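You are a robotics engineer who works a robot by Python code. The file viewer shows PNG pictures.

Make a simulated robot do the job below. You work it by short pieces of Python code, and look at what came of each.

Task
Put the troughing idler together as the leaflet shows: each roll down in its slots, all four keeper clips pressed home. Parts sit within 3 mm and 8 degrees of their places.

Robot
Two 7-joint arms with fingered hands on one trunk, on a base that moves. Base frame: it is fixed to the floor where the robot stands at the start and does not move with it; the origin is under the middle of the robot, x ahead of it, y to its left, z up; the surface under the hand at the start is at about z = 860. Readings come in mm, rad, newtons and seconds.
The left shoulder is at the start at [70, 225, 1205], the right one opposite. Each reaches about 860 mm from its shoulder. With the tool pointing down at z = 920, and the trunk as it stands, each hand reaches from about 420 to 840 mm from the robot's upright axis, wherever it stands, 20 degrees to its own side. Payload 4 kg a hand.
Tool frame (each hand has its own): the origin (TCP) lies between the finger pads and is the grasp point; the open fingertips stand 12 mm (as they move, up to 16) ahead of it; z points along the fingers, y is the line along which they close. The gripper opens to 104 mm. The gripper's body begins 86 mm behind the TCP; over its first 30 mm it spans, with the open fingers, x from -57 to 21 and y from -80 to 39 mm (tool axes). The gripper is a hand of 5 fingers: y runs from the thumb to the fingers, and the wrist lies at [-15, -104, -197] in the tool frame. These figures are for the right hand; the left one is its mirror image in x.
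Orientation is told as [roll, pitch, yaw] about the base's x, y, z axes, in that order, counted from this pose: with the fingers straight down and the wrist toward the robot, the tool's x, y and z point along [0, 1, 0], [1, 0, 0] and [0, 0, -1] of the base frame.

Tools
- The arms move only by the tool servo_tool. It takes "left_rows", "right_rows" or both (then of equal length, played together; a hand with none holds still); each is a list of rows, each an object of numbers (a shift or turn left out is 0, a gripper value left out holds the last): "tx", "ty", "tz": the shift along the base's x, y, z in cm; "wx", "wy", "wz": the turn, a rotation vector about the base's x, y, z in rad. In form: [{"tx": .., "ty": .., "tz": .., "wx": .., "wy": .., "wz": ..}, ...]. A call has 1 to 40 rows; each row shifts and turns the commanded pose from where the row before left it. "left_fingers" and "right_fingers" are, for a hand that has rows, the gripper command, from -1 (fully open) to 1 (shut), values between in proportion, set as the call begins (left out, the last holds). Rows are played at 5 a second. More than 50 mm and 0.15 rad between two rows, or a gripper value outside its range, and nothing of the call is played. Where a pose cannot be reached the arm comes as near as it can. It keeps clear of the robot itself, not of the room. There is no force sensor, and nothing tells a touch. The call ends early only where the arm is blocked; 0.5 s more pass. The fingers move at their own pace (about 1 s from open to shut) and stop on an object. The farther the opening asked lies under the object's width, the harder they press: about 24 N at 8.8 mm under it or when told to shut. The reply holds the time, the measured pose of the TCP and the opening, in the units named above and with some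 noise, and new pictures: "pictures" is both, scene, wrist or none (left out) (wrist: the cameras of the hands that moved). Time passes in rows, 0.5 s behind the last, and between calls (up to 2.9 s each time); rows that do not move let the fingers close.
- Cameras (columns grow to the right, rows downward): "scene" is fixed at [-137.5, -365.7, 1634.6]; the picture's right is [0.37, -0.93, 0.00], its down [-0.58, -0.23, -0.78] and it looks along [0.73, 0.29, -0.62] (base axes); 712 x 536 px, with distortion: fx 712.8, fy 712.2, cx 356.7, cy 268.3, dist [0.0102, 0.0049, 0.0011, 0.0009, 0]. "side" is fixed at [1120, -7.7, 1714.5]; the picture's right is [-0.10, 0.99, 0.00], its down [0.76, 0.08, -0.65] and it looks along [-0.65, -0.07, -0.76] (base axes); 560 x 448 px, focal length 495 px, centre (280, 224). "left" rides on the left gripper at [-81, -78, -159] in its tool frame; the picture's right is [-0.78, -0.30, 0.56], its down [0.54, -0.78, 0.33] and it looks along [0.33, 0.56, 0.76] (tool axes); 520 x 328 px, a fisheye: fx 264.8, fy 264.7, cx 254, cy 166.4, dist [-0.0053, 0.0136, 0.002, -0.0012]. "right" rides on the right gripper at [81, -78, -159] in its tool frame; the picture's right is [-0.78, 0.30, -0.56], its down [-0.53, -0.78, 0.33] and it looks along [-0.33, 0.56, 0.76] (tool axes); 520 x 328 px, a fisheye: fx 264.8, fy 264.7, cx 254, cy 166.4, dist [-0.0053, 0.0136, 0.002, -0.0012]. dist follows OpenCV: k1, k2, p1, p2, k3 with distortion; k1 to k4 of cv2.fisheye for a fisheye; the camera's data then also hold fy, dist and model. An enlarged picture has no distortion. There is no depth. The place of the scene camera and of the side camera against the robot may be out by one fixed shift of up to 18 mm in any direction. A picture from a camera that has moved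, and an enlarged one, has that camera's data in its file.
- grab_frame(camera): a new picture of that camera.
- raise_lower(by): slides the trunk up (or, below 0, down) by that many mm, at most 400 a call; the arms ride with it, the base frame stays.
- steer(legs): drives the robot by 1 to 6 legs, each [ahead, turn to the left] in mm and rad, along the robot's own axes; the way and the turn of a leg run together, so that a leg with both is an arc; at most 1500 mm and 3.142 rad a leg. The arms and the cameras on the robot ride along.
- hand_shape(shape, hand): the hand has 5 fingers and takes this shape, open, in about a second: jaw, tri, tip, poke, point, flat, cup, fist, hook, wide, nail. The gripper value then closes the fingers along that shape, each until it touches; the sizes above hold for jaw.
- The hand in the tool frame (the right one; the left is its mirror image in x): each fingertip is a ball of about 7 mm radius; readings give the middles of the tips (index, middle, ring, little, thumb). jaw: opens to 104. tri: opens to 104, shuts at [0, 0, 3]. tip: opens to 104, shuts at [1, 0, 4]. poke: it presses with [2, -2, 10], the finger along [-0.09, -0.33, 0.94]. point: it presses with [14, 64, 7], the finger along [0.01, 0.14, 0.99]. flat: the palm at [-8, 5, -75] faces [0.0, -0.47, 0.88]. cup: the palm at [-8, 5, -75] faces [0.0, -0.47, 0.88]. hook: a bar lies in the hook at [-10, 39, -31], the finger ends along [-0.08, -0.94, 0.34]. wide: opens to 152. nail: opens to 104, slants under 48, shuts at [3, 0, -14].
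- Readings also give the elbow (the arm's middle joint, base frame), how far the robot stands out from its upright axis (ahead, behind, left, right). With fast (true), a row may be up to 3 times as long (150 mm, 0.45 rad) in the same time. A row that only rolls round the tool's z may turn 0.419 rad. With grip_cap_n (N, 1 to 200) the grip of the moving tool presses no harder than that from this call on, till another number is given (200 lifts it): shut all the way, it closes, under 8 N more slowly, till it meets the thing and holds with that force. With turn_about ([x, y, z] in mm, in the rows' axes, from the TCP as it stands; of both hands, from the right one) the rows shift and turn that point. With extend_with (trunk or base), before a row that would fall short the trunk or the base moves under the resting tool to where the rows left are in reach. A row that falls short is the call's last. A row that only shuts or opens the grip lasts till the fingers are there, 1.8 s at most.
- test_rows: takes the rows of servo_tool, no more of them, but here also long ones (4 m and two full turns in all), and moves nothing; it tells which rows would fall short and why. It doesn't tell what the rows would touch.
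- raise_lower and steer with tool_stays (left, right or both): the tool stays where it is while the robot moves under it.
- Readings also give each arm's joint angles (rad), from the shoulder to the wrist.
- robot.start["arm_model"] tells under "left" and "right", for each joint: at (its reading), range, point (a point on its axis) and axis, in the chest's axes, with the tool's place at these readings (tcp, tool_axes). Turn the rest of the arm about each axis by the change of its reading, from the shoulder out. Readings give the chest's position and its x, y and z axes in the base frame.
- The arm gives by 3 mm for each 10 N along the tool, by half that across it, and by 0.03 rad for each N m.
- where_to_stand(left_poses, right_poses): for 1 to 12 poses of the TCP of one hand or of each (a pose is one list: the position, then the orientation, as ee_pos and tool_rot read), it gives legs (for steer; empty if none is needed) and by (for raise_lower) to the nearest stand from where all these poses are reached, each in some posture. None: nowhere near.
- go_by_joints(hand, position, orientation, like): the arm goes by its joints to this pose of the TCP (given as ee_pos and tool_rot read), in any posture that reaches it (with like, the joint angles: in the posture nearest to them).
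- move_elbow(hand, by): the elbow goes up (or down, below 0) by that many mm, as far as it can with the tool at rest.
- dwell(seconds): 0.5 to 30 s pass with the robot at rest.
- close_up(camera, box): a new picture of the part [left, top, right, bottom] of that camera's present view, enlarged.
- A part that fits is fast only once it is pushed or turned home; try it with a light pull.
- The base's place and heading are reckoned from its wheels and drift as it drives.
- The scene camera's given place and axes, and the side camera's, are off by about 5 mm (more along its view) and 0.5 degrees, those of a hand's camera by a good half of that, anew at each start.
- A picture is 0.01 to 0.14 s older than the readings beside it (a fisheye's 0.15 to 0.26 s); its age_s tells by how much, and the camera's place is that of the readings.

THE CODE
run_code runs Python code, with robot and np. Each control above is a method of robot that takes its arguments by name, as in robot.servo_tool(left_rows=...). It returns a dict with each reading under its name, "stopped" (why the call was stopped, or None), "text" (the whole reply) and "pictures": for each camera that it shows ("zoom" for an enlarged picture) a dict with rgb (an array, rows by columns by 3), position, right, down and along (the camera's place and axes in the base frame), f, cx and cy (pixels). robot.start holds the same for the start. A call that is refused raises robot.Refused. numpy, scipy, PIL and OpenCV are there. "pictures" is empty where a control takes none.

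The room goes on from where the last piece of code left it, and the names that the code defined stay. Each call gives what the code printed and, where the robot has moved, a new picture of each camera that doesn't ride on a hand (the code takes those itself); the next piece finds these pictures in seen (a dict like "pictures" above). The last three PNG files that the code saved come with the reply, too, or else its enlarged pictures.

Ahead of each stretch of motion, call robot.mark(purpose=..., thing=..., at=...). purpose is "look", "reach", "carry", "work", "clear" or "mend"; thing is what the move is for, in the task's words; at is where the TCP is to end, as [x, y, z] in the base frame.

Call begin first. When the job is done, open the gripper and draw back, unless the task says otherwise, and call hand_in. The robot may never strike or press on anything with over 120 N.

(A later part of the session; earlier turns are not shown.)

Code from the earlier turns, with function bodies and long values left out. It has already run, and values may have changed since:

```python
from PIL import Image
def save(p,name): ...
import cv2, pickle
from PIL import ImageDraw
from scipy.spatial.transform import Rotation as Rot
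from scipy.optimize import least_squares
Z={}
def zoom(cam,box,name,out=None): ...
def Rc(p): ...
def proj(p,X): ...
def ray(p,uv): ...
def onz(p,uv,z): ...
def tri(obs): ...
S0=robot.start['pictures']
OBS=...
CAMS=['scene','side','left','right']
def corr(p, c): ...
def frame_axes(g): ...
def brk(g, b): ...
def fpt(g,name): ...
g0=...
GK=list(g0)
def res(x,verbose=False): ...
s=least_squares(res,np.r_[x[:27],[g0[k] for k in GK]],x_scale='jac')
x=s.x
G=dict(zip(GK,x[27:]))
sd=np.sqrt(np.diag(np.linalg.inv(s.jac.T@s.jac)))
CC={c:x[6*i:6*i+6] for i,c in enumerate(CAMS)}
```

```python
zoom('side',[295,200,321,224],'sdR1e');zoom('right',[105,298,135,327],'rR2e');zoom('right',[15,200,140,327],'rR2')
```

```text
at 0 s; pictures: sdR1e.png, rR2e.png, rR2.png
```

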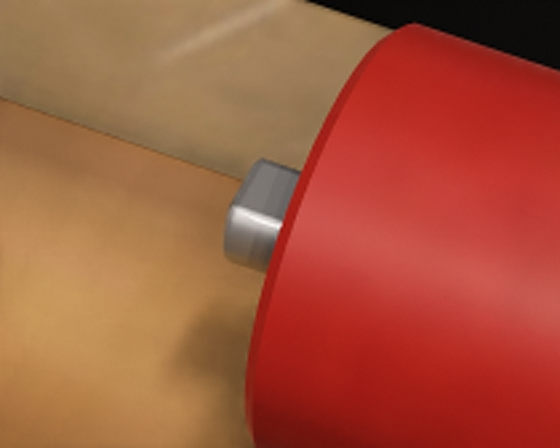

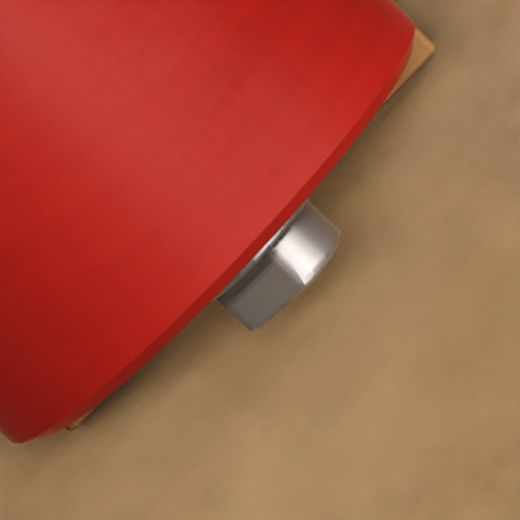

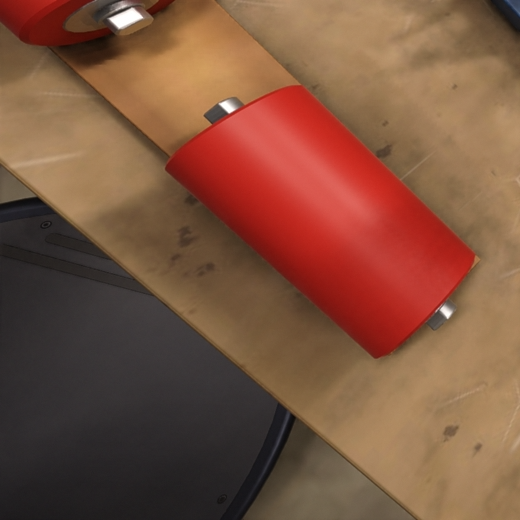

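```python
from scipy.spatial import ConvexHull
def cz(z): return corr(Z[z],CC[Z[z]['cam']])
def redmask(p):
    im=p['rgb'].astype(float); r,g,b=im[...,0],im[...,1],im[...,2]
    return ((r>1.9*g)&(r>1.9*b)&(r>45)&(np.abs(g-b)<0.16*r+4)).astype(np.uint8)
def contour(mask,seed,step=6):
    mask=cv2.morphologyEx(mask,cv2.MORPH_OPEN,np.ones((3,3),np.uint8))
    n,lab=cv2.connectedComponents(mask); m=(lab==lab[seed[1],seed[0]]).astype(np.uint8)
    c=max(cv2.findContours(m,cv2.RETR_EXTERNAL,cv2.CHAIN_APPROX_NONE)[0],key=len)[:,0,:]
    H,W=mask.shape; c=c[(c[:,0]>2)&(c[:,1]>2)&(c[:,0]<W-3)&(c[:,1]<H-3)]
    return c[::step].astype(float)
def hull_d(pts2,c):
    h=ConvexHull(pts2); return (c@h.equations[:,:2].T+h.equations[:,2]).max(1)
def basis(a):
    a=a/np.linalg.norm(a); n=np.cross(a,[0,0,1.]); n/=np.linalg.norm(n); return a,n,np.cross(n,a)
TH=np.linspace(0,2*np.pi,72,endpoint=False)
def ring(C,a,s,r):
    a,n,h=basis(a); return C+a*s+r*(np.outer(np.cos(TH),n)+np.outer(np.sin(TH),h))
def shell(C,a,R,Lh,c): return np.vstack([ring(C,a,s*l,r) for s in(-1,1) for l,r in((Lh,R-c),(Lh-c,R))])
def ax(yaw,el=0): return np.array([-np.sin(yaw)*np.cos(el),np.cos(yaw)*np.cos(el),np.sin(el)])
def overlay(z,ptsets,name,scale=1,cam=None):
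    p=cam or cz(z); im=Image.fromarray(p['rgb'].astype(np.uint8)); im=im.resize((int(im.width*scale),int(im.height*scale)),Image.BICUBIC); d=ImageDraw.Draw(im)
    for X in ptsets:
        uv=(proj(p,X)+0.5)*scale-0.5
        if len(uv)==1: d.ellipse([uv[0,0]-2,uv[0,1]-2,uv[0,0]+2,uv[0,1]+2],outline=(0,255,0))
        else: d.line([tuple(q) for q in uv],fill=(0,255,0),width=1)
    if name: im.save(name)
    return im
CT={'R1':[('scR1',contour(redmask(Z['scR1']),(200,260))),('sdR1',contour(redmask(Z['sdR1']),(220,240))),('rRe',contour(redmask(Z['rRe']),(200,60)))],
    'R2':[('sdR2r',contour(redmask(Z['sdR2r']),(220,240))),('rR2',contour(redmask(Z['rR2']),(290,260))),('scR1',contour(redmask(Z['scR1']),(580,460)))]}
def rr(v):
    r=[]
    for i,k in enumerate(['R1','R2']):
        C=v[4*i:4*i+3]; X=shell(C,ax(v[4*i+3]),v[8],v[9],v[10])
        for z,c in CT[k]: r+=list(hull_d(proj(cz(z),X),c)+0.5)
    return np.array(r)
v=np.r_[420,0,895,-.337,350,-220,895,-.337,30,73,2]
for fs in (20,4,1): v=least_squares(rr,v,loss='cauchy',f_scale=fs,x_scale='jac').x
print(v,np.degrees(v[[3,7]]),np.median(np.abs(rr(v))))
for z,k,nm in(('scR1',0,'a.png'),('sdR2r',1,'b.png'),('rR2',1,'c.png')):
    C=v[4*k:4*k+3];a=ax(v[4*k+3]); overlay(z,[ring(C,a,s*l,r) for s in(-1,1) for l,r in((v[9],v[8]-v[10]),(v[9]-v[10],v[8]))],nm)
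```

```text
[ 416.558   49.569  899.802   -0.335  339.17  -171.382  899.913   -0.336   31.529   74.606    2.033] [-19.186 -19.247] 0.42933571980603347
at 0 s; pictures: a.png, b.png, c.png
```

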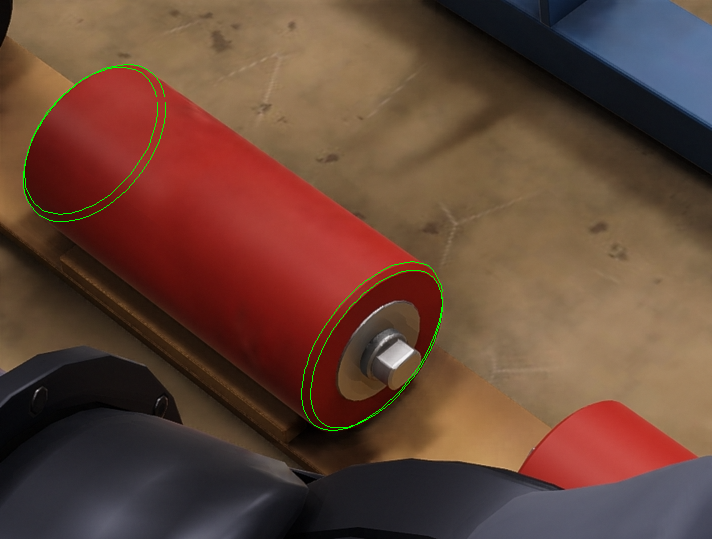

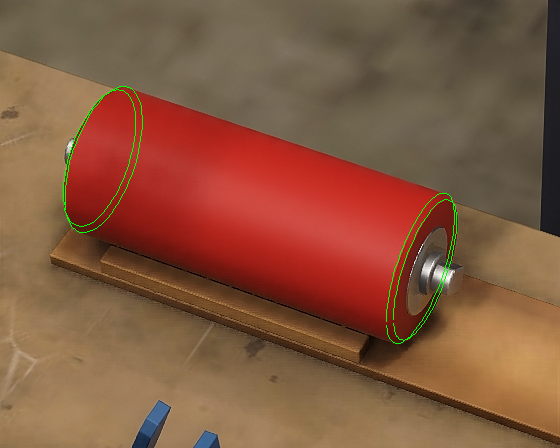

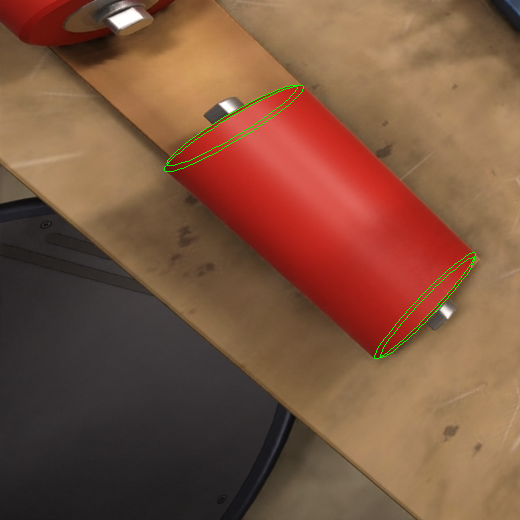

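```python
VR=v.copy()
def shaftpt(C,a,phi,s,side,top,d):
    a,n,h=basis(a); m=h*np.cos(phi)+n*np.sin(phi); w=n*np.cos(phi)-h*np.sin(phi)
    return C+a*s+m*top*d['F']/2+w*side*d['w']
SO=[('R1','scR1e',-1,'c',-1,1,(311,287)),('R1','scR1e',-1,'e',-1,1,(371,331)),('R1','scR1e',-1,'c',1,1,(399,214)),('R1','scR1e',-1,'e',1,1,(464,255)),('R1','scR1e',-1,'e',-1,-1,(375,416)),
('R1','rRe',-1,'c',-1,1,(143,160)),('R1','rRe',-1,'e',-1,1,(162,180)),('R1','rRe',-1,'c',1,1,(192,138)),('R1','rRe',-1,'e',1,1,(211,159)),
('R1','sdR1e',-1,'e',-1,1,(263,160)),('R1','sdR1e',-1,'e',1,1,(233,206)),
('R2','sdR2e',1,'c',1,1,(263,189)),('R2','sdR2e',1,'e',1,1,(310,204)),('R2','sdR2e',1,'e',-1,1,(337,188)),('R2','sdR2e',1,'c',-1,1,(289,176)),
('R2','rR2e',-1,'e',1,1,(304,283)),('R2','rR2e',-1,'e',-1,1,(251,330)),('R2','rRe',1,'e',1,1,(351,321)),('R2','rRe',1,'e',-1,1,(324,344)),
('B','scBe',-1,'c',-1,1,(358,232)),('B','scBe',-1,'e',-1,1,(409,266)),('B','scBe',-1,'e',1,1,(474,293)),('B','scBe',-1,'e',-1,-1,(344,367)),('B','scBe',-1,'e',1,-1,(406,396)),
('B','sdBe',-1,'e',-1,1,(214,166)),('B','sdBe',-1,'c',-1,1,(266,182)),('B','sdBe',-1,'e',1,1,(192,233)),('B','sdBe',-1,'c',1,1,(245,251)),
('B','sdBe2',1,'e',-1,1,(299,211)),('B','sdBe2',1,'c',-1,1,(238,194)),('B','sdBe2',1,'e',1,1,(274,281)),('B','sdBe2',1,'c',1,1,(215,263))]
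keys=sorted({(o[0],o[1]) for o in SO})
def rs(v,vb=False):
    d=dict(F=v[0],w=v[1],c=v[2],e=v[3]); ph=dict(R1=v[4],R2=v[5],B=v[6]); Cs=dict(R1=(VR[:3],VR[3]),R2=(VR[4:7],VR[7]),B=(v[7:10],v[10]))
    off={k:v[11+2*i:13+2*i] for i,k in enumerate(keys)}; r=[]
    for k,z,s,e,side,top,uv in SO:
        q=proj(cz(z),shaftpt(Cs[k][0],ax(Cs[k][1]),ph[k],s*d[e],side,top,d))[0]+off[(k,z)]-uv; r+=list(q/2)
        if vb: print(k,z,q)
    for k in keys: r+=list(off[k]/(Z[k[1]]['f']/1000*0.6))
    r.append((v[10]+.336)/.003)
    return np.array(r)
s=least_squares(rs,np.r_[10,5,79,88,0,-.4,.9,494,270,900,-.336,np.zeros(2*len(keys))],x_scale='jac'); vs=s.x; print(s.cost,vs[:4],np.degrees(vs[4:7]),vs[7:11]); print(np.degrees(np.sqrt(np.diag(np.linalg.inv(s.jac.T@s.jac))))[4:7])
ROLL={'R1':dict(C=VR[:3],phi=vs[4]),'R2':dict(C=VR[4:7],phi=vs[5]),'B':dict(C=vs[7:10],phi=vs[6])}
SD=dict(F=vs[0],w=vs[1],c=vs[2],e=vs[3])
def rollwire(C,a,phi,R=31.5):
    W=[ring(C,a,s*l,r) for s in(-1,1) for l,r in((74.6,R-2),(72.6,R))]
    for s in(-1,1):
        for l in (SD['c'],SD['e']):
            W.append(np.array([shaftpt(C,a,phi,s*l,sd,tp,SD) for sd,tp in((1,1),(1,-1),(-1,-1),(-1,1),(1,1))]))
    return W
a0=ax(-.336)
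overlay('scB',rollwire(ROLL['B']['C'],a0,ROLL['B']['phi']),'a.png');overlay('sdB',rollwire(ROLL['B']['C'],a0,ROLL['B']['phi']),'b.png')
overlay('scR1e',rollwire(ROLL['R1']['C'],a0,ROLL['R1']['phi']),'c.png')
```

```text
31.140254074948878 [10.846  4.897 80.122 87.159] [  1.495 -33.456  53.725] [493.714 271.335 899.422  -0.334]
[0.816 1.22  0.786]
at 0 s; pictures: a.png, b.png, c.png
```

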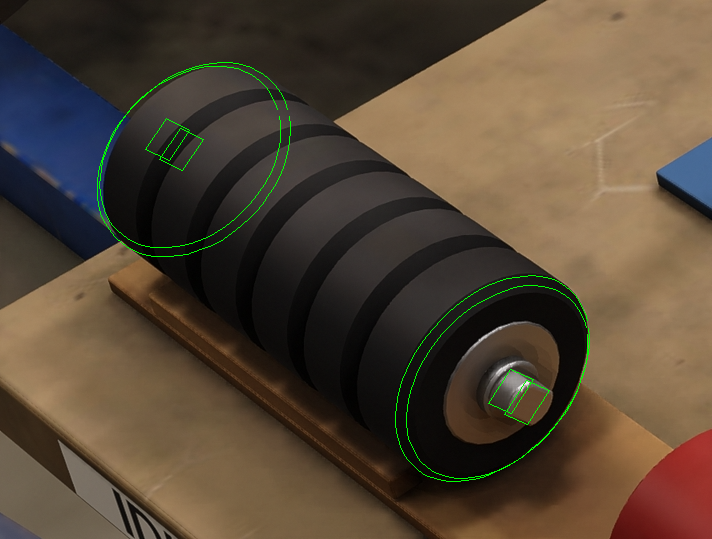

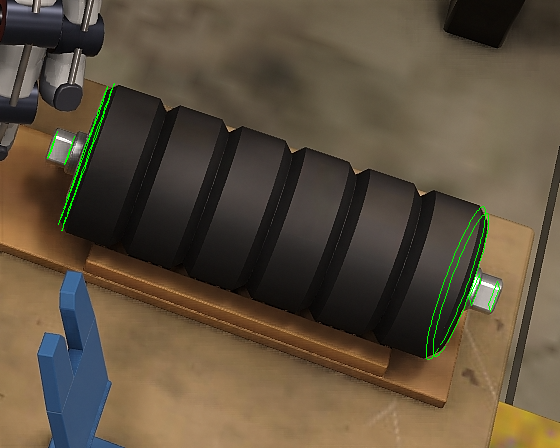

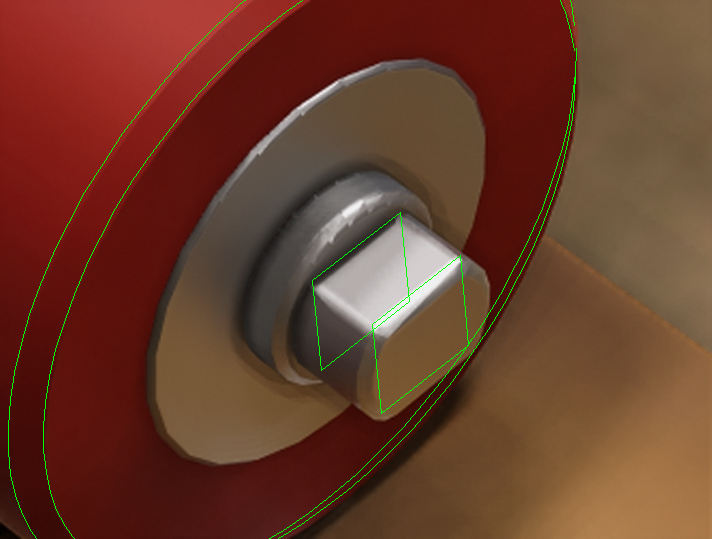

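```python
N,U,ZZ=frame_axes(G); O=np.array([G['x'],G['y'],0])
def loc(X): X=np.array(X)-O; return np.array([X@N,X@U,X[2]])
def wor(n,u,z): return O+N*n+U*u+ZZ*z
for k in ROLL: print(k,loc(ROLL[k]['C']))
def vert(z,uv,X):
    o,v=ray(cz(z),uv); t=((X-o)[:2]@v[:2])/(v[:2]@v[:2]); return o+t*v
for z,b,t in(('sdR1',(110,273),(110,261)),('sdR1',(374,364),(375,349)),('sdR2r',(359,361),(360,346)),('sdR2r',(102,273),(101,262)),('scR1',(290,444),(290,430)),('scB',(396,498),(394,482))):
    X=onz(cz(z),b,868.3); print(z,loc(X),loc(vert(z,t,X)))
print('board corner',loc(onz(cz('sdR2r'),(51,256),868.3)),loc(vert('sdR2r',(51,265),onz(cz('sdR2r'),(51,256),868.3))))
print('batten inner top',loc(onz(cz('sdR2r'),(370,334),877)),loc(onz(cz('sdR2r'),(113,247),877)))
sc=corr(S0['scene'],CC['scene']);sdc=corr(S0['side'],CC['side']);lc=corr(S0['left'],CC['left']);rc=corr(S0['right'],CC['right'])
X,e=tri([(sc,(279,73)),(sdc,(473,437)),(lc,(163,85))]); print('leaflet top left',loc(X),e)
print('leaflet top right',[loc(onz(sdc,(167,300),X[2]))])
print('leaflet bottom',loc(onz(sc,(231,233),862)),loc(onz(sc,(409,335),862)))
print('beam top',loc(tri([(cz('scL'),(477,404)),(cz('rL'),(380,364))])[0]),loc(tri([(cz('scL'),(352,494)),(cz('rL'),(268,399))])[0]))
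print('table corners',loc(onz(sc,(46,322),862)),loc(onz(sdc,(163,157),862)),loc(onz(sdc,(1,330),862)))
zoom('scene',[488,300,524,332],'scC1');zoom('scene',[538,305,576,337],'scC2');zoom('right',[215,110,275,200],'rC')
```

```text
R1 [-174.642   84.259  899.802]
R2 [-174.654 -149.852  899.913]
B [-175.119  319.064  899.422]
sdR1 [-142.752   26.113  868.3  ] [-142.621   25.74   876.337]
sdR1 [-144.382  144.836  868.3  ] [-144.236  143.978  878.232]
sdR2r [-144.639  -90.848  868.3  ] [-144.927  -90.304  877.347]
sdR2r [-142.826 -208.78   868.3  ] [-142.947 -208.611  874.878]
scR1 [-205.067   23.828  868.3  ] [-204.441   23.402  875.306]
scB [-205.599  259.319  868.3  ] [-205.035  259.055  874.24 ]
board corner [-142.224 -232.844  868.3  ] [-141.878 -233.305  862.973]
batten inner top [-152.708  -89.683  877.   ] [-150.823 -207.199  877.   ]
leaflet top left [ 250.548  378.055 1125.81 ] [1.9, 2.6, 3.0]
leaflet top right [array([ 248.019,  -37.046, 1125.81 ])]
leaflet bottom [107.091 383.353 862.   ] [103.351 -33.475 862.   ]
beam top [ 22.303  81.923 891.363] [-19.224  81.006 893.17 ]
table corners [-245.888  421.027  862.   ] [-222.086 -416.017  862.   ] [ 319.174 -417.809  862.   ]
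at 0 s; pictures: scC1.png, scC2.png, rC.png
```

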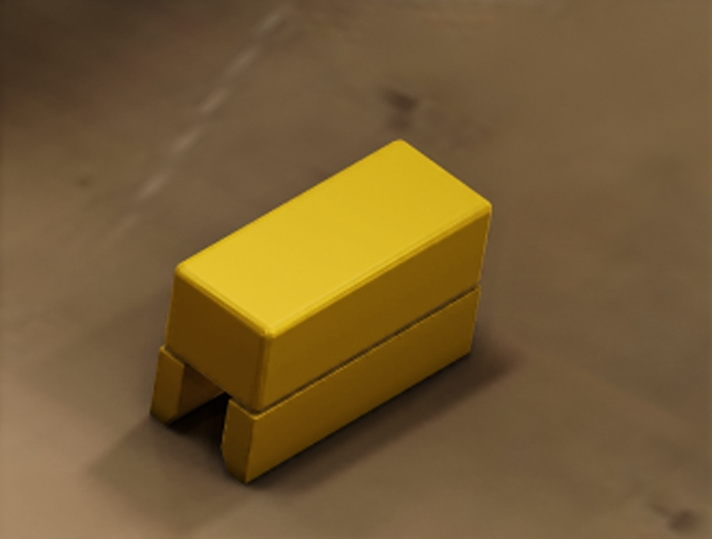

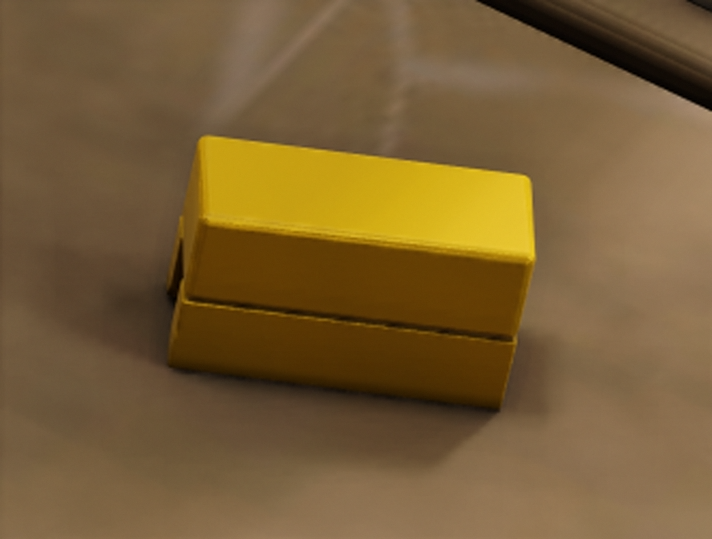

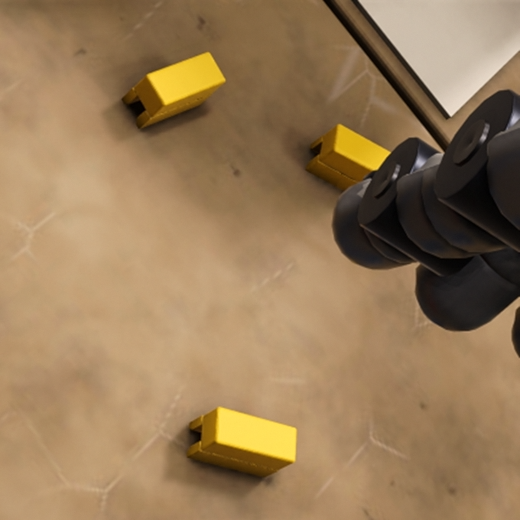

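```python
R0=np.array([[0,1,0],[1,0,0],[0,0,-1.]]).T
def rpy2R(e): return Rot.from_euler('xyz',e).as_matrix()@R0
def R2rpy(R): return Rot.from_matrix(R@R0.T).as_euler('xyz')
def rv(a,deg): return Rot.from_rotvec(np.array(a,float)/np.linalg.norm(a)*np.radians(deg)).as_matrix()
YAW=G['yaw']
def toolR(pitch,tilt=0,dyaw=0): return rv([0,0,1],np.degrees(YAW)+dyaw)@rv([1,0,0],tilt)@rv([0,1,0],pitch)@R0
AM=robot.start['arm_model']
def fk(h,q,chest=(0,0,1204.6)):
    m=AM[h]; R=np.eye(3); t=np.array(chest,float); pts=[]
    for i in range(7):
        p=np.array(m['point'][i]); pts.append(R@p+t); Ri=Rot.from_rotvec(np.array(m['axis'][i])*(q[i]-m['at'][i])).as_matrix()
        t=t+R@(p-Ri@p); R=R@Ri
    return R@np.array(m['tcp'])+t,R@np.array(m['tool_axes']).T,np.array(pts)
def ik(h,p,R,q0,chest=(0,0,1204.6),w=0.5):
    lo,hi=np.array(AM[h]['range']).T; q0=np.clip(q0,lo+.01,hi-.01)
    def f(q):
        a,b,_=fk(h,q,chest); return np.r_[a-p,200*Rot.from_matrix(b@R.T).as_rotvec(),w*(q-q0)]
    s=least_squares(f,q0,bounds=(lo,hi)); return s.x,np.linalg.norm(s.fun[:6])
ST=robot.start
def pose(h,st=None):
    st=st or ST; return np.array(st[h+'_ee_pos'],float),rpy2R(st[h+'_tool_rot'])
def row(p0,R0_,p1,R1_):
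    d=(p1-p0)/10; w=Rot.from_matrix(R1_@R0_.T).as_rotvec()
    return dict(tx=float(d[0]),ty=float(d[1]),tz=float(d[2]),wx=float(w[0]),wy=float(w[1]),wz=float(w[2]))
def test(h,ways):
    p,R=pose(h); rows=[]
    for p1,R1 in ways: rows.append(row(p,R,p1,R1)); p,R=p1,R1
    return robot.test_rows(**{h+'_rows':rows})
def seat(which):
    b1,b2={'B':('Lc','Rc'),'R1':('Li','Lo'),'R2':('Ri','Ro')}[which]
    T1,a,n,h=brk(G,b1);T2=brk(G,b2)[0]; return (T1+T2)/2-h*(G['D']-7.5),a,h
up=np.array([0,0,1.])
for k in ROLL: print(k,seat(k))
CB=ROLL['B']['C'];SB=seat('B')[0];C1=ROLL['R1']['C'];S1,a1,h1=seat('R1');C2=ROLL['R2']['C'];S2,a2,h2=seat('R2')
r=test('left',[(CB+up*100,toolR(-18)),(CB,toolR(-18)),(CB+up*130,toolR(-10)),(SB+up*70,toolR(18)),(SB,toolR(18)),(SB+up*100,toolR(18)),(C1+up*100,toolR(20)),(C1,toolR(20)),(C1+up*120,toolR(0)),(S1+h1*70,toolR(-71,20)),(S1,toolR(-71,20)),(S1-N*90,toolR(-71,20))]); print(r['text'])
r=test('right',[(C2+up*100,toolR(15)),(C2,toolR(15)),(C2+up*120,toolR(0)),(S2+h2*70,toolR(-41,-20)),(S2,toolR(-41,-20))]); print(r['text'])
for h in('left','right'):
    a,b,pts=fk(h,ST[h+'_joint angles']); print(pts,np.linalg.norm(pts[3]-pts[1]),np.linalg.norm(pts[5]-pts[3]))
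```

```text
R1 (array([614.598,  86.687, 982.653]), array([0.311, 0.887, 0.341]), array([-0.113, -0.322,  0.94 ]))
R2 (array([ 492.475, -262.041,  982.653]), array([ 0.311,  0.887, -0.341]), array([0.113, 0.322, 0.94 ]))
B (array([553.537, -87.677, 946.503]), array([0.331, 0.944, 0.   ]), array([0., 0., 1.]))
every row is in reach
left fingertips at the last pose, as now bent (base frame): [[542.0, 86.0, 1031.0], [548.0, 101.0, 1038.0], [550.0, 116.0, 1045.0], [536.0, 135.0, 1054.0], [519.0, 140.0, 930.0]]
right hand would fall short: row 1, 2, 3, 4, 5 (row 1: joint 4 at its end (1 is at the shoulder); short by 61.0 mm and 0.122 rad; another posture of the arm reaches the last pose; with extend_with the robot looks for a place from which the rows are in reach)
right fingertips at the last pose, as now bent (base frame): [[541.0, -259.0, 1015.0], [537.0, -275.0, 1021.0], [529.0, -288.0, 1029.0], [513.0, -292.0, 1047.0], [446.0, -260.0, 946.0]]
[[  69.8    155.1   1204.7  ]
 [  69.8    225.1   1204.7  ]
 [ 162.235  241.309 1173.257]
 [ 385.097  267.878 1114.886]
 [ 434.897  214.77  1185.275]
 [ 500.273   96.081 1346.727]
 [ 533.345   96.071 1302.706]] 330.6185845593293 310.69295040526754
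[[  69.8   -154.9   1204.7  ]
 [  69.8   -224.9   1204.7  ]
 [  77.791 -305.941 1260.986]
 [ 115.572 -490.704 1395.779]
 [ 195.426 -429.985 1382.438]
 [ 335.362 -281.05  1330.827]
 [ 368.463 -281.085 1286.928]] 330.5424012843848 310.61424520864534
at 0 s; pictures: scene, side
```

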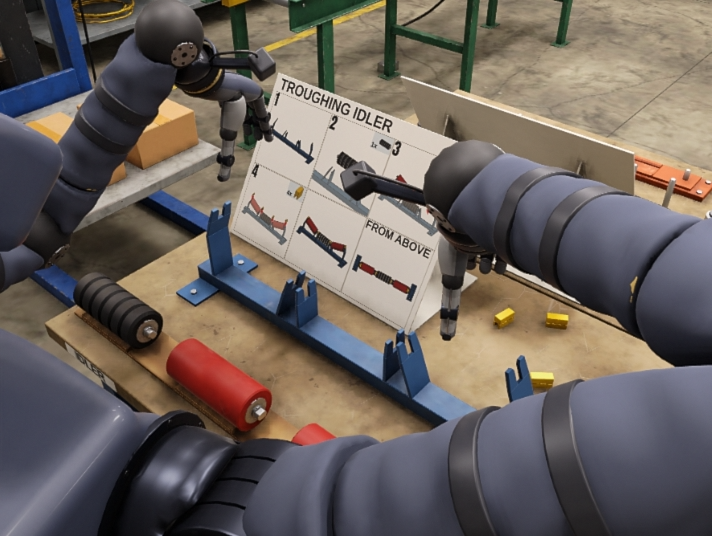

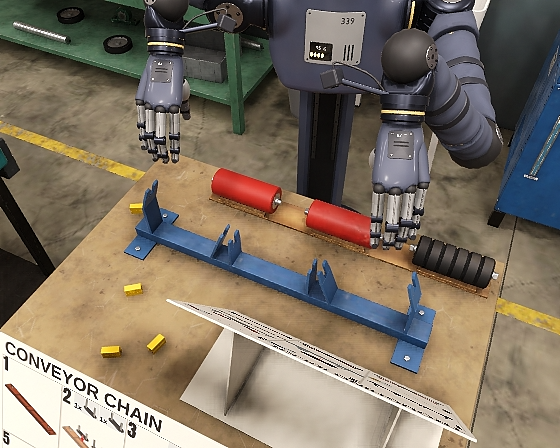

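```python
def interp(p0,R0_,p1,R1_,n):
    w=Rot.from_matrix(R1_@R0_.T).as_rotvec()
    return [(p0+(p1-p0)*t,Rot.from_rotvec(w*t).as_matrix()@R0_) for t in np.linspace(0,1,n+1)[1:]]
def sim(h,ways,dz=0,st=None,show=True):
    st=st or ST; q=np.array(st[h+'_joint angles']); p,R=pose(h,st); p=p+up*dz; ch=np.array(st['chest position'])+up*dz
    for p1,R1 in ways:
        em=0
        for a,b in interp(p,R,p1,R1,8): q,e=ik(h,a,b,q,ch); em=max(em,e)
        p,R=p1,R1; pts=fk(h,q,ch)[2]
        if show: print(p1.round(),'err',round(em,1),q.round(2),'elbow',pts[3].round(),'wrist',pts[5].round())
for dz in (0,60,120):
    print(dz); sim('right',[(C2+up*70,toolR(15)),(C2,toolR(15)),(C2+up*100+N*40,toolR(0)),(S2+h2*70,toolR(-41,-20)),(S2,toolR(-41,-20))],dz)
print('left')
sim('left',[(CB+up*100,toolR(-18)),(CB,toolR(-18)),(CB+up*130,toolR(-10)),(SB+up*70,toolR(18)),(SB,toolR(18)),(SB+up*100,toolR(18)),(C1+up*100,toolR(20)),(C1,toolR(20)),(C1+up*120,toolR(0)),(S1+h1*70,toolR(-71,20)),(S1,toolR(-71,20)),(S1-N*90,toolR(-71,20))])
for pit in (15,5,-5):
    print(pit,test('right',[(C2+up*70+N*40,toolR(pit)),(C2,toolR(pit))])['text'][:330])
print(robot.where_to_stand(right_poses=[list(C2)+list(R2rpy(toolR(15))),list(C2+up*60)+list(R2rpy(toolR(15))),list(S2)+list(R2rpy(toolR(-41,-20)))])['text'])
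```

```text
0
[ 339. -171.  970.] err 7.8 [-0.77  2.57  0.64  2.51  1.3  -1.    2.15] elbow [ 278. -395. 1397.] wrist [ 298. -166. 1188.]
[ 339. -171.  900.] err 7.3 [-1.07  2.57  0.62  2.5   0.93 -1.1   2.37] elbow [ 326. -395. 1326.] wrist [ 287. -169. 1117.]
[ 377. -185. 1000.] err 16.8 [-0.76  2.57  0.71  2.51  1.17 -1.2   2.23] elbow [ 276. -394. 1400.] wrist [ 296. -156. 1202.]
[ 500. -239. 1048.] err 14.9 [-1.06  2.57  0.69  2.44  0.37 -1.85  2.04] elbow [ 325. -394. 1330.] wrist [ 308. -158. 1129.]
[ 492. -262.  983.] err 9.8 [-1.15  2.57  0.5   2.41  0.2  -1.81  2.18] elbow [ 335. -397. 1303.] wrist [ 302. -190. 1074.]
60
[ 339. -171.  970.] err 3.2 [-1.03  2.57  0.62  2.51  0.97 -1.08  2.35] elbow [ 321. -395. 1397.] wrist [ 287. -169. 1187.]
[ 339. -171.  900.] err 22.0 [-1.15  2.57  0.47  2.42  0.73 -0.95  2.43] elbow [ 335. -398. 1363.] wrist [ 295. -194. 1132.]
[ 377. -185. 1000.] err 16.2 [-1.03  2.57  0.69  2.51  0.87 -1.31  2.38] elbow [ 322. -394. 1397.] wrist [ 287. -158. 1198.]
[ 500. -239. 1048.] err 16.8 [-1.15  2.57  0.58  2.39  0.25 -1.79  2.12] elbow [ 335. -396. 1365.] wrist [ 310. -176. 1147.]
[ 492. -262.  983.] err 40.8 [-1.15  2.57  0.37  2.35  0.13 -1.63  2.27] elbow [ 334. -399. 1362.] wrist [ 308. -217. 1111.]
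120
[ 339. -171.  970.] err 16.2 [-1.15  2.57  0.51  2.43  0.76 -0.99  2.42] elbow [ 335. -397. 1423.] wrist [ 293. -188. 1198.]
[ 339. -171.  900.] err 61.7 [-1.15  2.57  0.32  2.34  0.57 -0.74  2.49] elbow [ 334. -400. 1421.] wrist [ 307. -229. 1164.]
[ 377. -185. 1000.] err 54.1 [-1.15  2.57  0.54  2.49  0.6  -1.25  2.5 ] elbow [ 335. -396. 1424.] wrist [ 280. -180. 1208.]
[ 500. -239. 1048.] err 46.5 [-1.15  2.57  0.44  2.35  0.17 -1.61  2.22] elbow [ 334. -398. 1423.] wrist [ 315. -203. 1182.]
[ 492. -262.  983.] err 74.7 [-1.15  2.57  0.27  2.29  0.07 -1.44  2.34] elbow [ 333. -401. 1421.] wrist [ 317. -242. 1154.]
left
[494. 271. 999.] err 0.0 [ 0.15  0.75  0.08  2.28  0.84 -1.3   0.16] elbow [124. 450. 970.] wrist [ 347.  338. 1155.]
[494. 271. 899.] err 0.0 [-0.07  0.65  0.04  2.17  0.71 -1.03  0.01] elbow [ 71. 425. 942.] wrist [ 347.  338. 1055.]
[ 494.  271. 1029.] err 0.0 [ 0.39  0.79 -0.02  2.23  0.92 -1.54  0.24] elbow [177. 458. 997.] wrist [ 369.  331. 1206.]
[ 554.  -88. 1017.] err 0.0 [ 1.13 -0.16 -0.78  1.29  0.56 -1.88  0.58] elbow [ 368.  158. 1078.] wrist [ 522.  -61. 1236.]
[554. -88. 947.] err 0.0 [ 1.01 -0.13 -0.84  1.29  0.51 -1.76  0.58] elbow [ 352.  168. 1042.] wrist [ 522.  -61. 1166.]
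[ 554.  -88. 1047.] err 0.0 [ 1.18 -0.18 -0.75  1.27  0.58 -1.93  0.58] elbow [ 374.  153. 1097.] wrist [ 522.  -61. 1266.]
[ 417.   50. 1000.] err 0.0 [ 1.03  0.38 -0.93  2.09  0.99 -2.01  0.98] elbow [ 344.  332. 1054.] wrist [ 393.   74. 1221.]
[417.  50. 900.] err 0.0 [ 0.86  0.45 -1.07  2.05  0.79 -1.79  0.92] elbow [ 307.  352. 1013.] wrist [ 393.   74. 1121.]
[ 417.   50. 1020.] err 0.0 [ 1.    0.47 -0.95  2.35  0.74 -1.89  1.03] elbow [ 329.  360. 1050.] wrist [ 323.   98. 1217.]
[ 607.   64. 1048.] err 0.0 [ 0.6   0.67 -0.98  1.96 -1.02 -0.57  1.4 ] elbow [232. 416. 989.] wrist [ 407.  161. 1021.]
[615.  87. 983.] err 0.0 [ 0.5   0.66 -0.97  1.81 -1.43 -0.53  1.78] elbow [208. 415. 973.] wrist [415. 184. 955.]
[530. 116. 983.] err 0.0 [ 0.31  0.86 -0.96  2.07 -1.46 -0.65  1.75] elbow [150. 464. 992.] wrist [330. 214. 955.]
15 every row is in reach
right fingertips at the last pose, as now bent (base frame): [[392.0, -183.0, 883.0], [387.0, -199.0, 882.0], [383.0, -216.0, 886.0], [380.0, -231.0, 904.0], [284.0, -151.0, 914.0]]
5 right hand would fall short: row 1, 2 (row 1: joint 4 at its end (1 is at the shoulder); short by 71.0 mm and 0.122 rad; the last pose is in reach with the trunk moved by 50.0 mm; with extend_with the robot looks for a place from which the rows are in reach)
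right fingertips at the last pose, as now bent (base frame): [[394.0, -
-5 right hand would fall short: row 1, 2 (row 1: joint 4 at its end (1 is at the shoulder); short by 110.0 mm and 0.192 rad; the last pose is in reach with the trunk moved by 50.0 mm; with extend_with the robot looks for a place from which the rows are in reach)
right fingertips at the last pose, as now bent (base frame): [[395.0, 
legs: []
by: 100.0
at 0 s; pictures: scene, side
```

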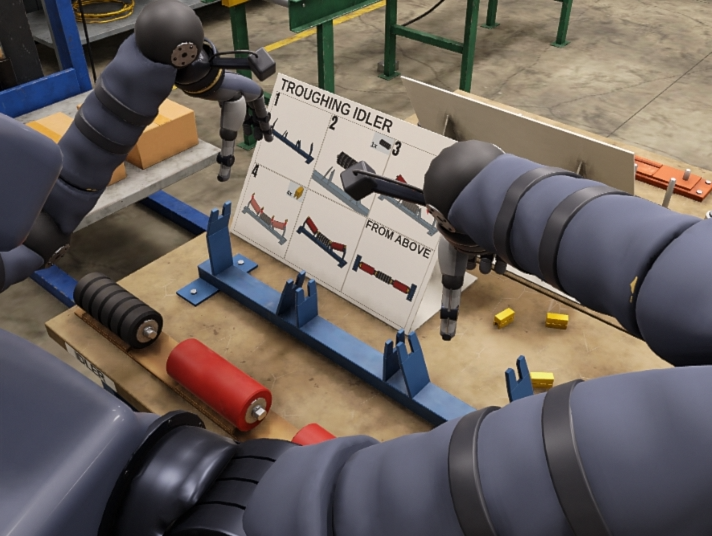

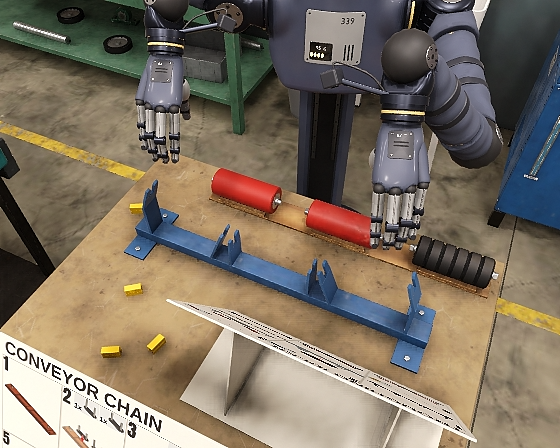

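```python
from scipy.interpolate import PchipInterpolator
CMD={h:pose(h) for h in('left','right')}
CMD['left']=(np.array([605.,82.,1149.5]),R0.copy()); CMD['right']=(np.array([440.4,-266.6,1133.2]),R0.copy())
def opn(mm): return float(np.clip(1-2*mm/104,-1,1))
def plan(h,ways,v=35,w=0.11,ease=True,start=None):
    p,R=start or CMD[h]; Ps=[p]+[np.array(a,float) for a,b in ways]; Rs=[R]+[b for a,b in ways]
    ws=[Rot.from_matrix(b@R.T).as_rotvec() for b in Rs]
    d=[max(np.linalg.norm(Ps[i+1]-Ps[i])/v,np.linalg.norm(Rot.from_matrix(Rs[i+1]@Rs[i].T).as_rotvec())/w,1e-3) for i in range(len(ways))]
    s=np.r_[0,np.cumsum(d)]; Y=np.c_[np.array(Ps),np.array(ws)]
    f=PchipInterpolator(s,Y) if len(ways)>1 else (lambda t:Y[0]+(Y[1]-Y[0])*t/s[-1])
    n=max(1,int(np.ceil(s[-1]+(2 if ease and s[-1]>1.5 else 0))))
    while True:
        sp=np.ones(n)
        if ease and n>=4: sp[0]=sp[-1]=0.35; sp[1]=sp[-2]=0.75
        ts=np.cumsum(sp)/sp.sum()*s[-1]; out=[]; rows=[]; a,b=p,R
        for t in ts:
            y=f(min(t,s[-1])); a1,b1=y[:3],Rot.from_rotvec(y[3:]).as_matrix()@R; rows.append(row(a,b,a1,b1)); out.append((a1,b1)); a,b=a1,b1
        if max(np.linalg.norm([r['tx'],r['ty'],r['tz']]) for r in rows)<4.9 and max(np.linalg.norm([r['wx'],r['wy'],r['wz']]) for r in rows)<0.147: return rows,out
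        n+=1
def report(h,r):
    p,R=pose(h,r); print(h,'stopped',r['stopped'],'t',r['time'],'pos',p,'loc',loc(p),'dpos',p-CMD[h][0],'drot',np.degrees(Rot.from_matrix(R@CMD[h][1].T).as_rotvec()),'open',r[h+'_opening'])
    print('  q',r[h+'_joint angles'],'elbow',r[h+'_elbow'],'chest',r['chest position']); print('  tips',r[h+'_fingertips'])
def go(h,ways,fingers=None,v=35,w=0.11,ease=True,cap=None,check=True,hold=0):
    global ST
    rows,out=plan(h,ways,v,w,ease); rows=rows+[dict(tx=0.)]*hold
    if check:
        t=robot.test_rows(**{h+'_rows':rows})['text']
        if not t.startswith('every row'): print('NOT MOVED:',t); return None
    kw={h+'_rows':rows}
    if fingers is not None: kw[h+'_fingers']=fingers
    if cap: kw['grip_cap_n']=cap
    r=robot.servo_tool(**kw); ST=r; CMD[h]=out[-1]; report(h,r)
    if r['stopped']: print(r['text'])
    return r
def grip(h,f,cap=None):
    global ST
    kw={h+'_rows':[dict(tx=0.)],h+'_fingers':f}
    if cap: kw['grip_cap_n']=cap
    r=robot.servo_tool(**kw); ST=r; report(h,r); return r
def mark(purpose,thing,at): robot.mark(purpose=purpose,thing=thing,at=[float(a) for a in at])
def frame(cam,name,out=None):
    p=robot.grab_frame(camera=cam)['pictures'][cam]; p['cam']=cam; Z[name]=p; save(p,(out or name)+'.png'); return p
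# hand-camera corrections kept in the camera's own axes
HC={}
for h in('left','right'):
    M=Rc(S0[h]); HC[h]=np.r_[M@CC[h][:3],M@CC[h][3:]]
def cfix(p):
    if p['cam'] in HC: M=Rc(p); return corr(p,np.r_[M.T@HC[p['cam']][:3],M.T@HC[p['cam']][3:]])
    return corr(p,CC[p['cam']])
def cz(z): return cfix(Z[z])
RgB=toolR(-18); pre=CB-RgB[:,2]*75
mark('reach','black centre roll',pre)
go('left',[(np.array([505,225,1085.]),toolR(-12,0,5)),(pre,RgB)],fingers=opn(86))
frame('left','l1'); overlay('l1',rollwire(CB,a0,ROLL['B']['phi']),'l1.png',scale=2)
```

```text
left stopped None t 2.9 pos [472.  279.4 971.4] loc [-198.278  319.499  971.4  ] dpos [0.16  0.405 0.648] drot [-0.011  0.135  0.146] open 84.9
  q [-0.003, 1.363, -0.195, 2.316, 0.747, -0.73, 0.677] elbow [87.5, 546.4, 1134.0] chest [0.0, -0.4, 1204.9]
  tips [[-7.0, 49.5, 4.0], [10.6, 50.2, 4.2], [26.8, 51.7, -0.7], [42.8, 50.1, -15.6], [0.1, -51.0, 3.5]]
at 3 s; pictures: scene, side, l1.png
```

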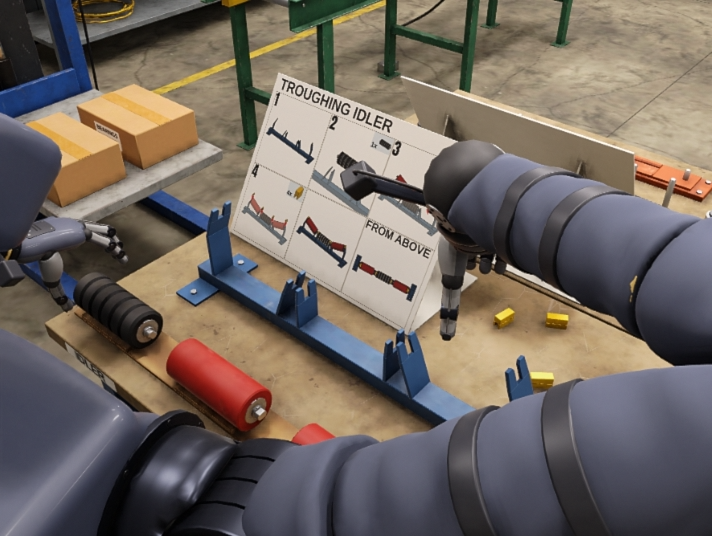

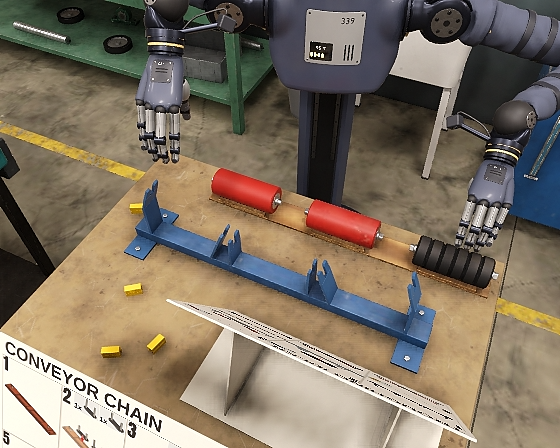

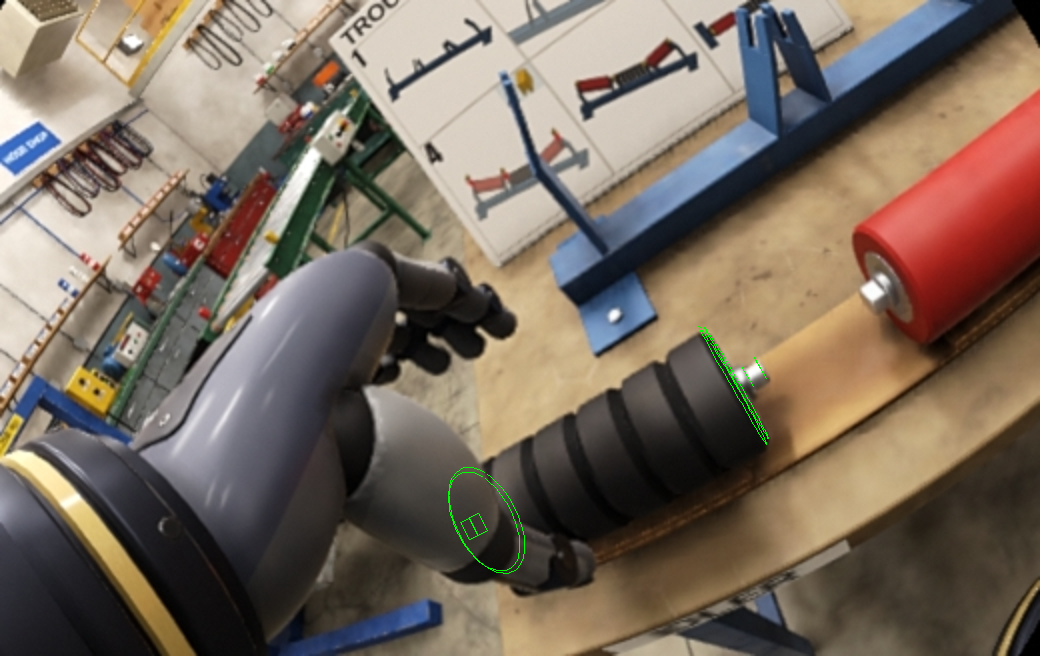

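```python
def framewire(g=None,bs=('Lo','Li','Lc','Rc','Ri','Ro')):
    g=g or G; W=[]
    for b in bs:
        for f in 'lr':
            W.append(np.array([fpt(g,f'{b}_{p}_{k}_{f}') for p,k in(('n','sh'),('n','to'),('n','ti'),('n','ch'),('n','sb'),('f','sb'),('f','ch'),('f','ti'),('f','to'),('f','sh'))]))
    return W
zoom('left',[360,0,425,60],'l1L'); overlay('l1L',framewire(),'a.png',scale=1.5)
zoom('left',[410,120,465,175],'l1R1'); overlay('l1R1',rollwire(C1,a0,ROLL['R1']['phi']),'b.png',scale=1.5)
zoom('left',[355,170,395,205],'l1B'); overlay('l1B',rollwire(CB,a0,ROLL['B']['phi']),'c.png',scale=1.5)
```

```text
at 3 s; pictures: b.png, l1B.png, c.png
```

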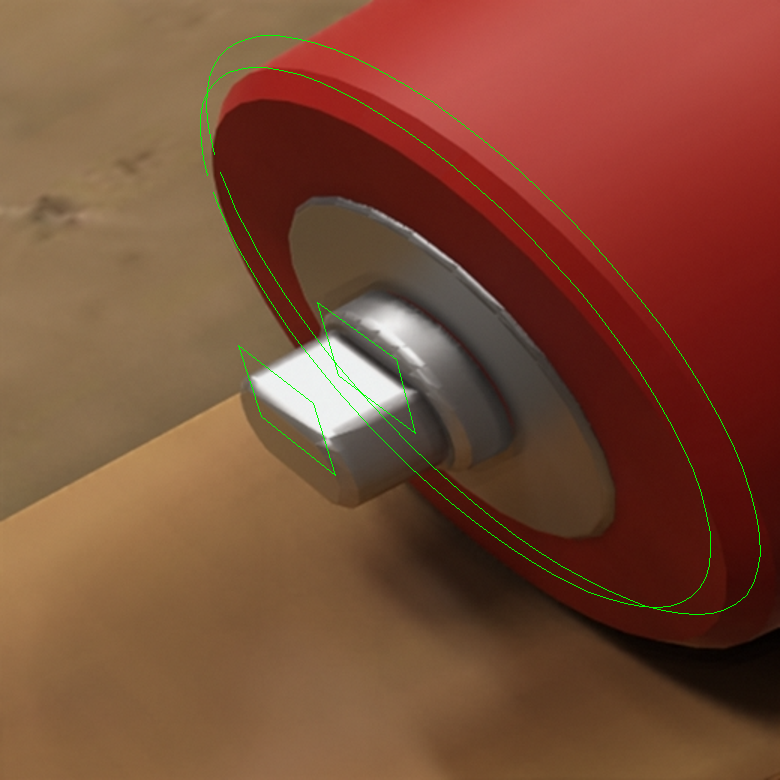

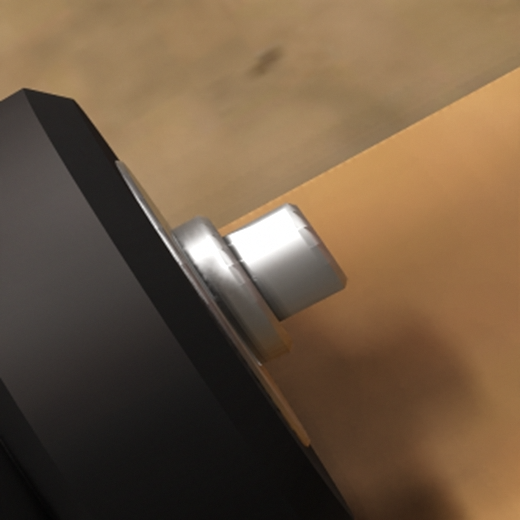

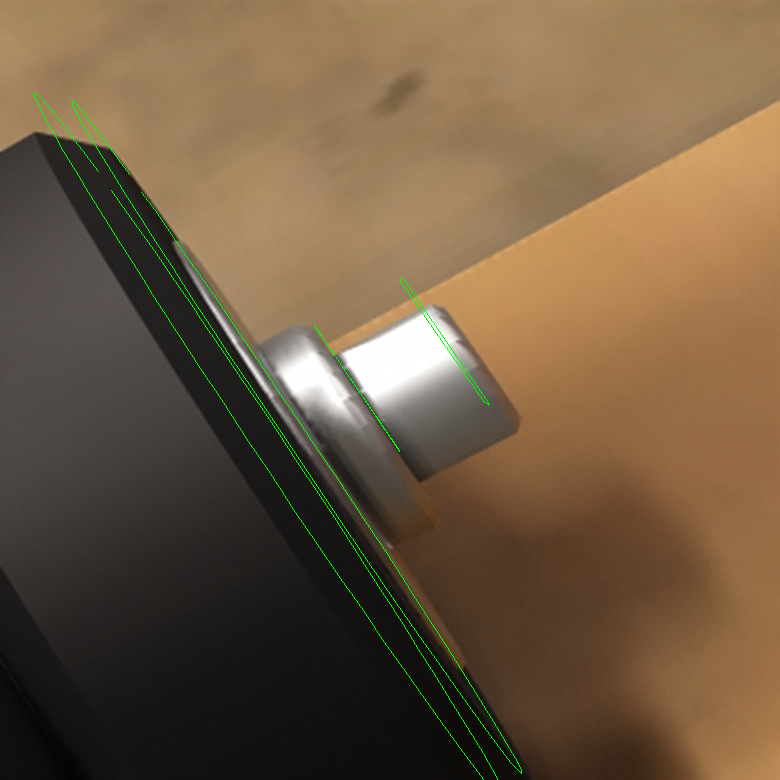

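```python
zoom('left',[240,25,335,185],'l1Lo')
save(Z['l1L'],'a.png')
zoom('side',[455,215,505,265],'sdThumb')
```

```text
at 3 s; pictures: l1Lo.png, a.png, sdThumb.png
```

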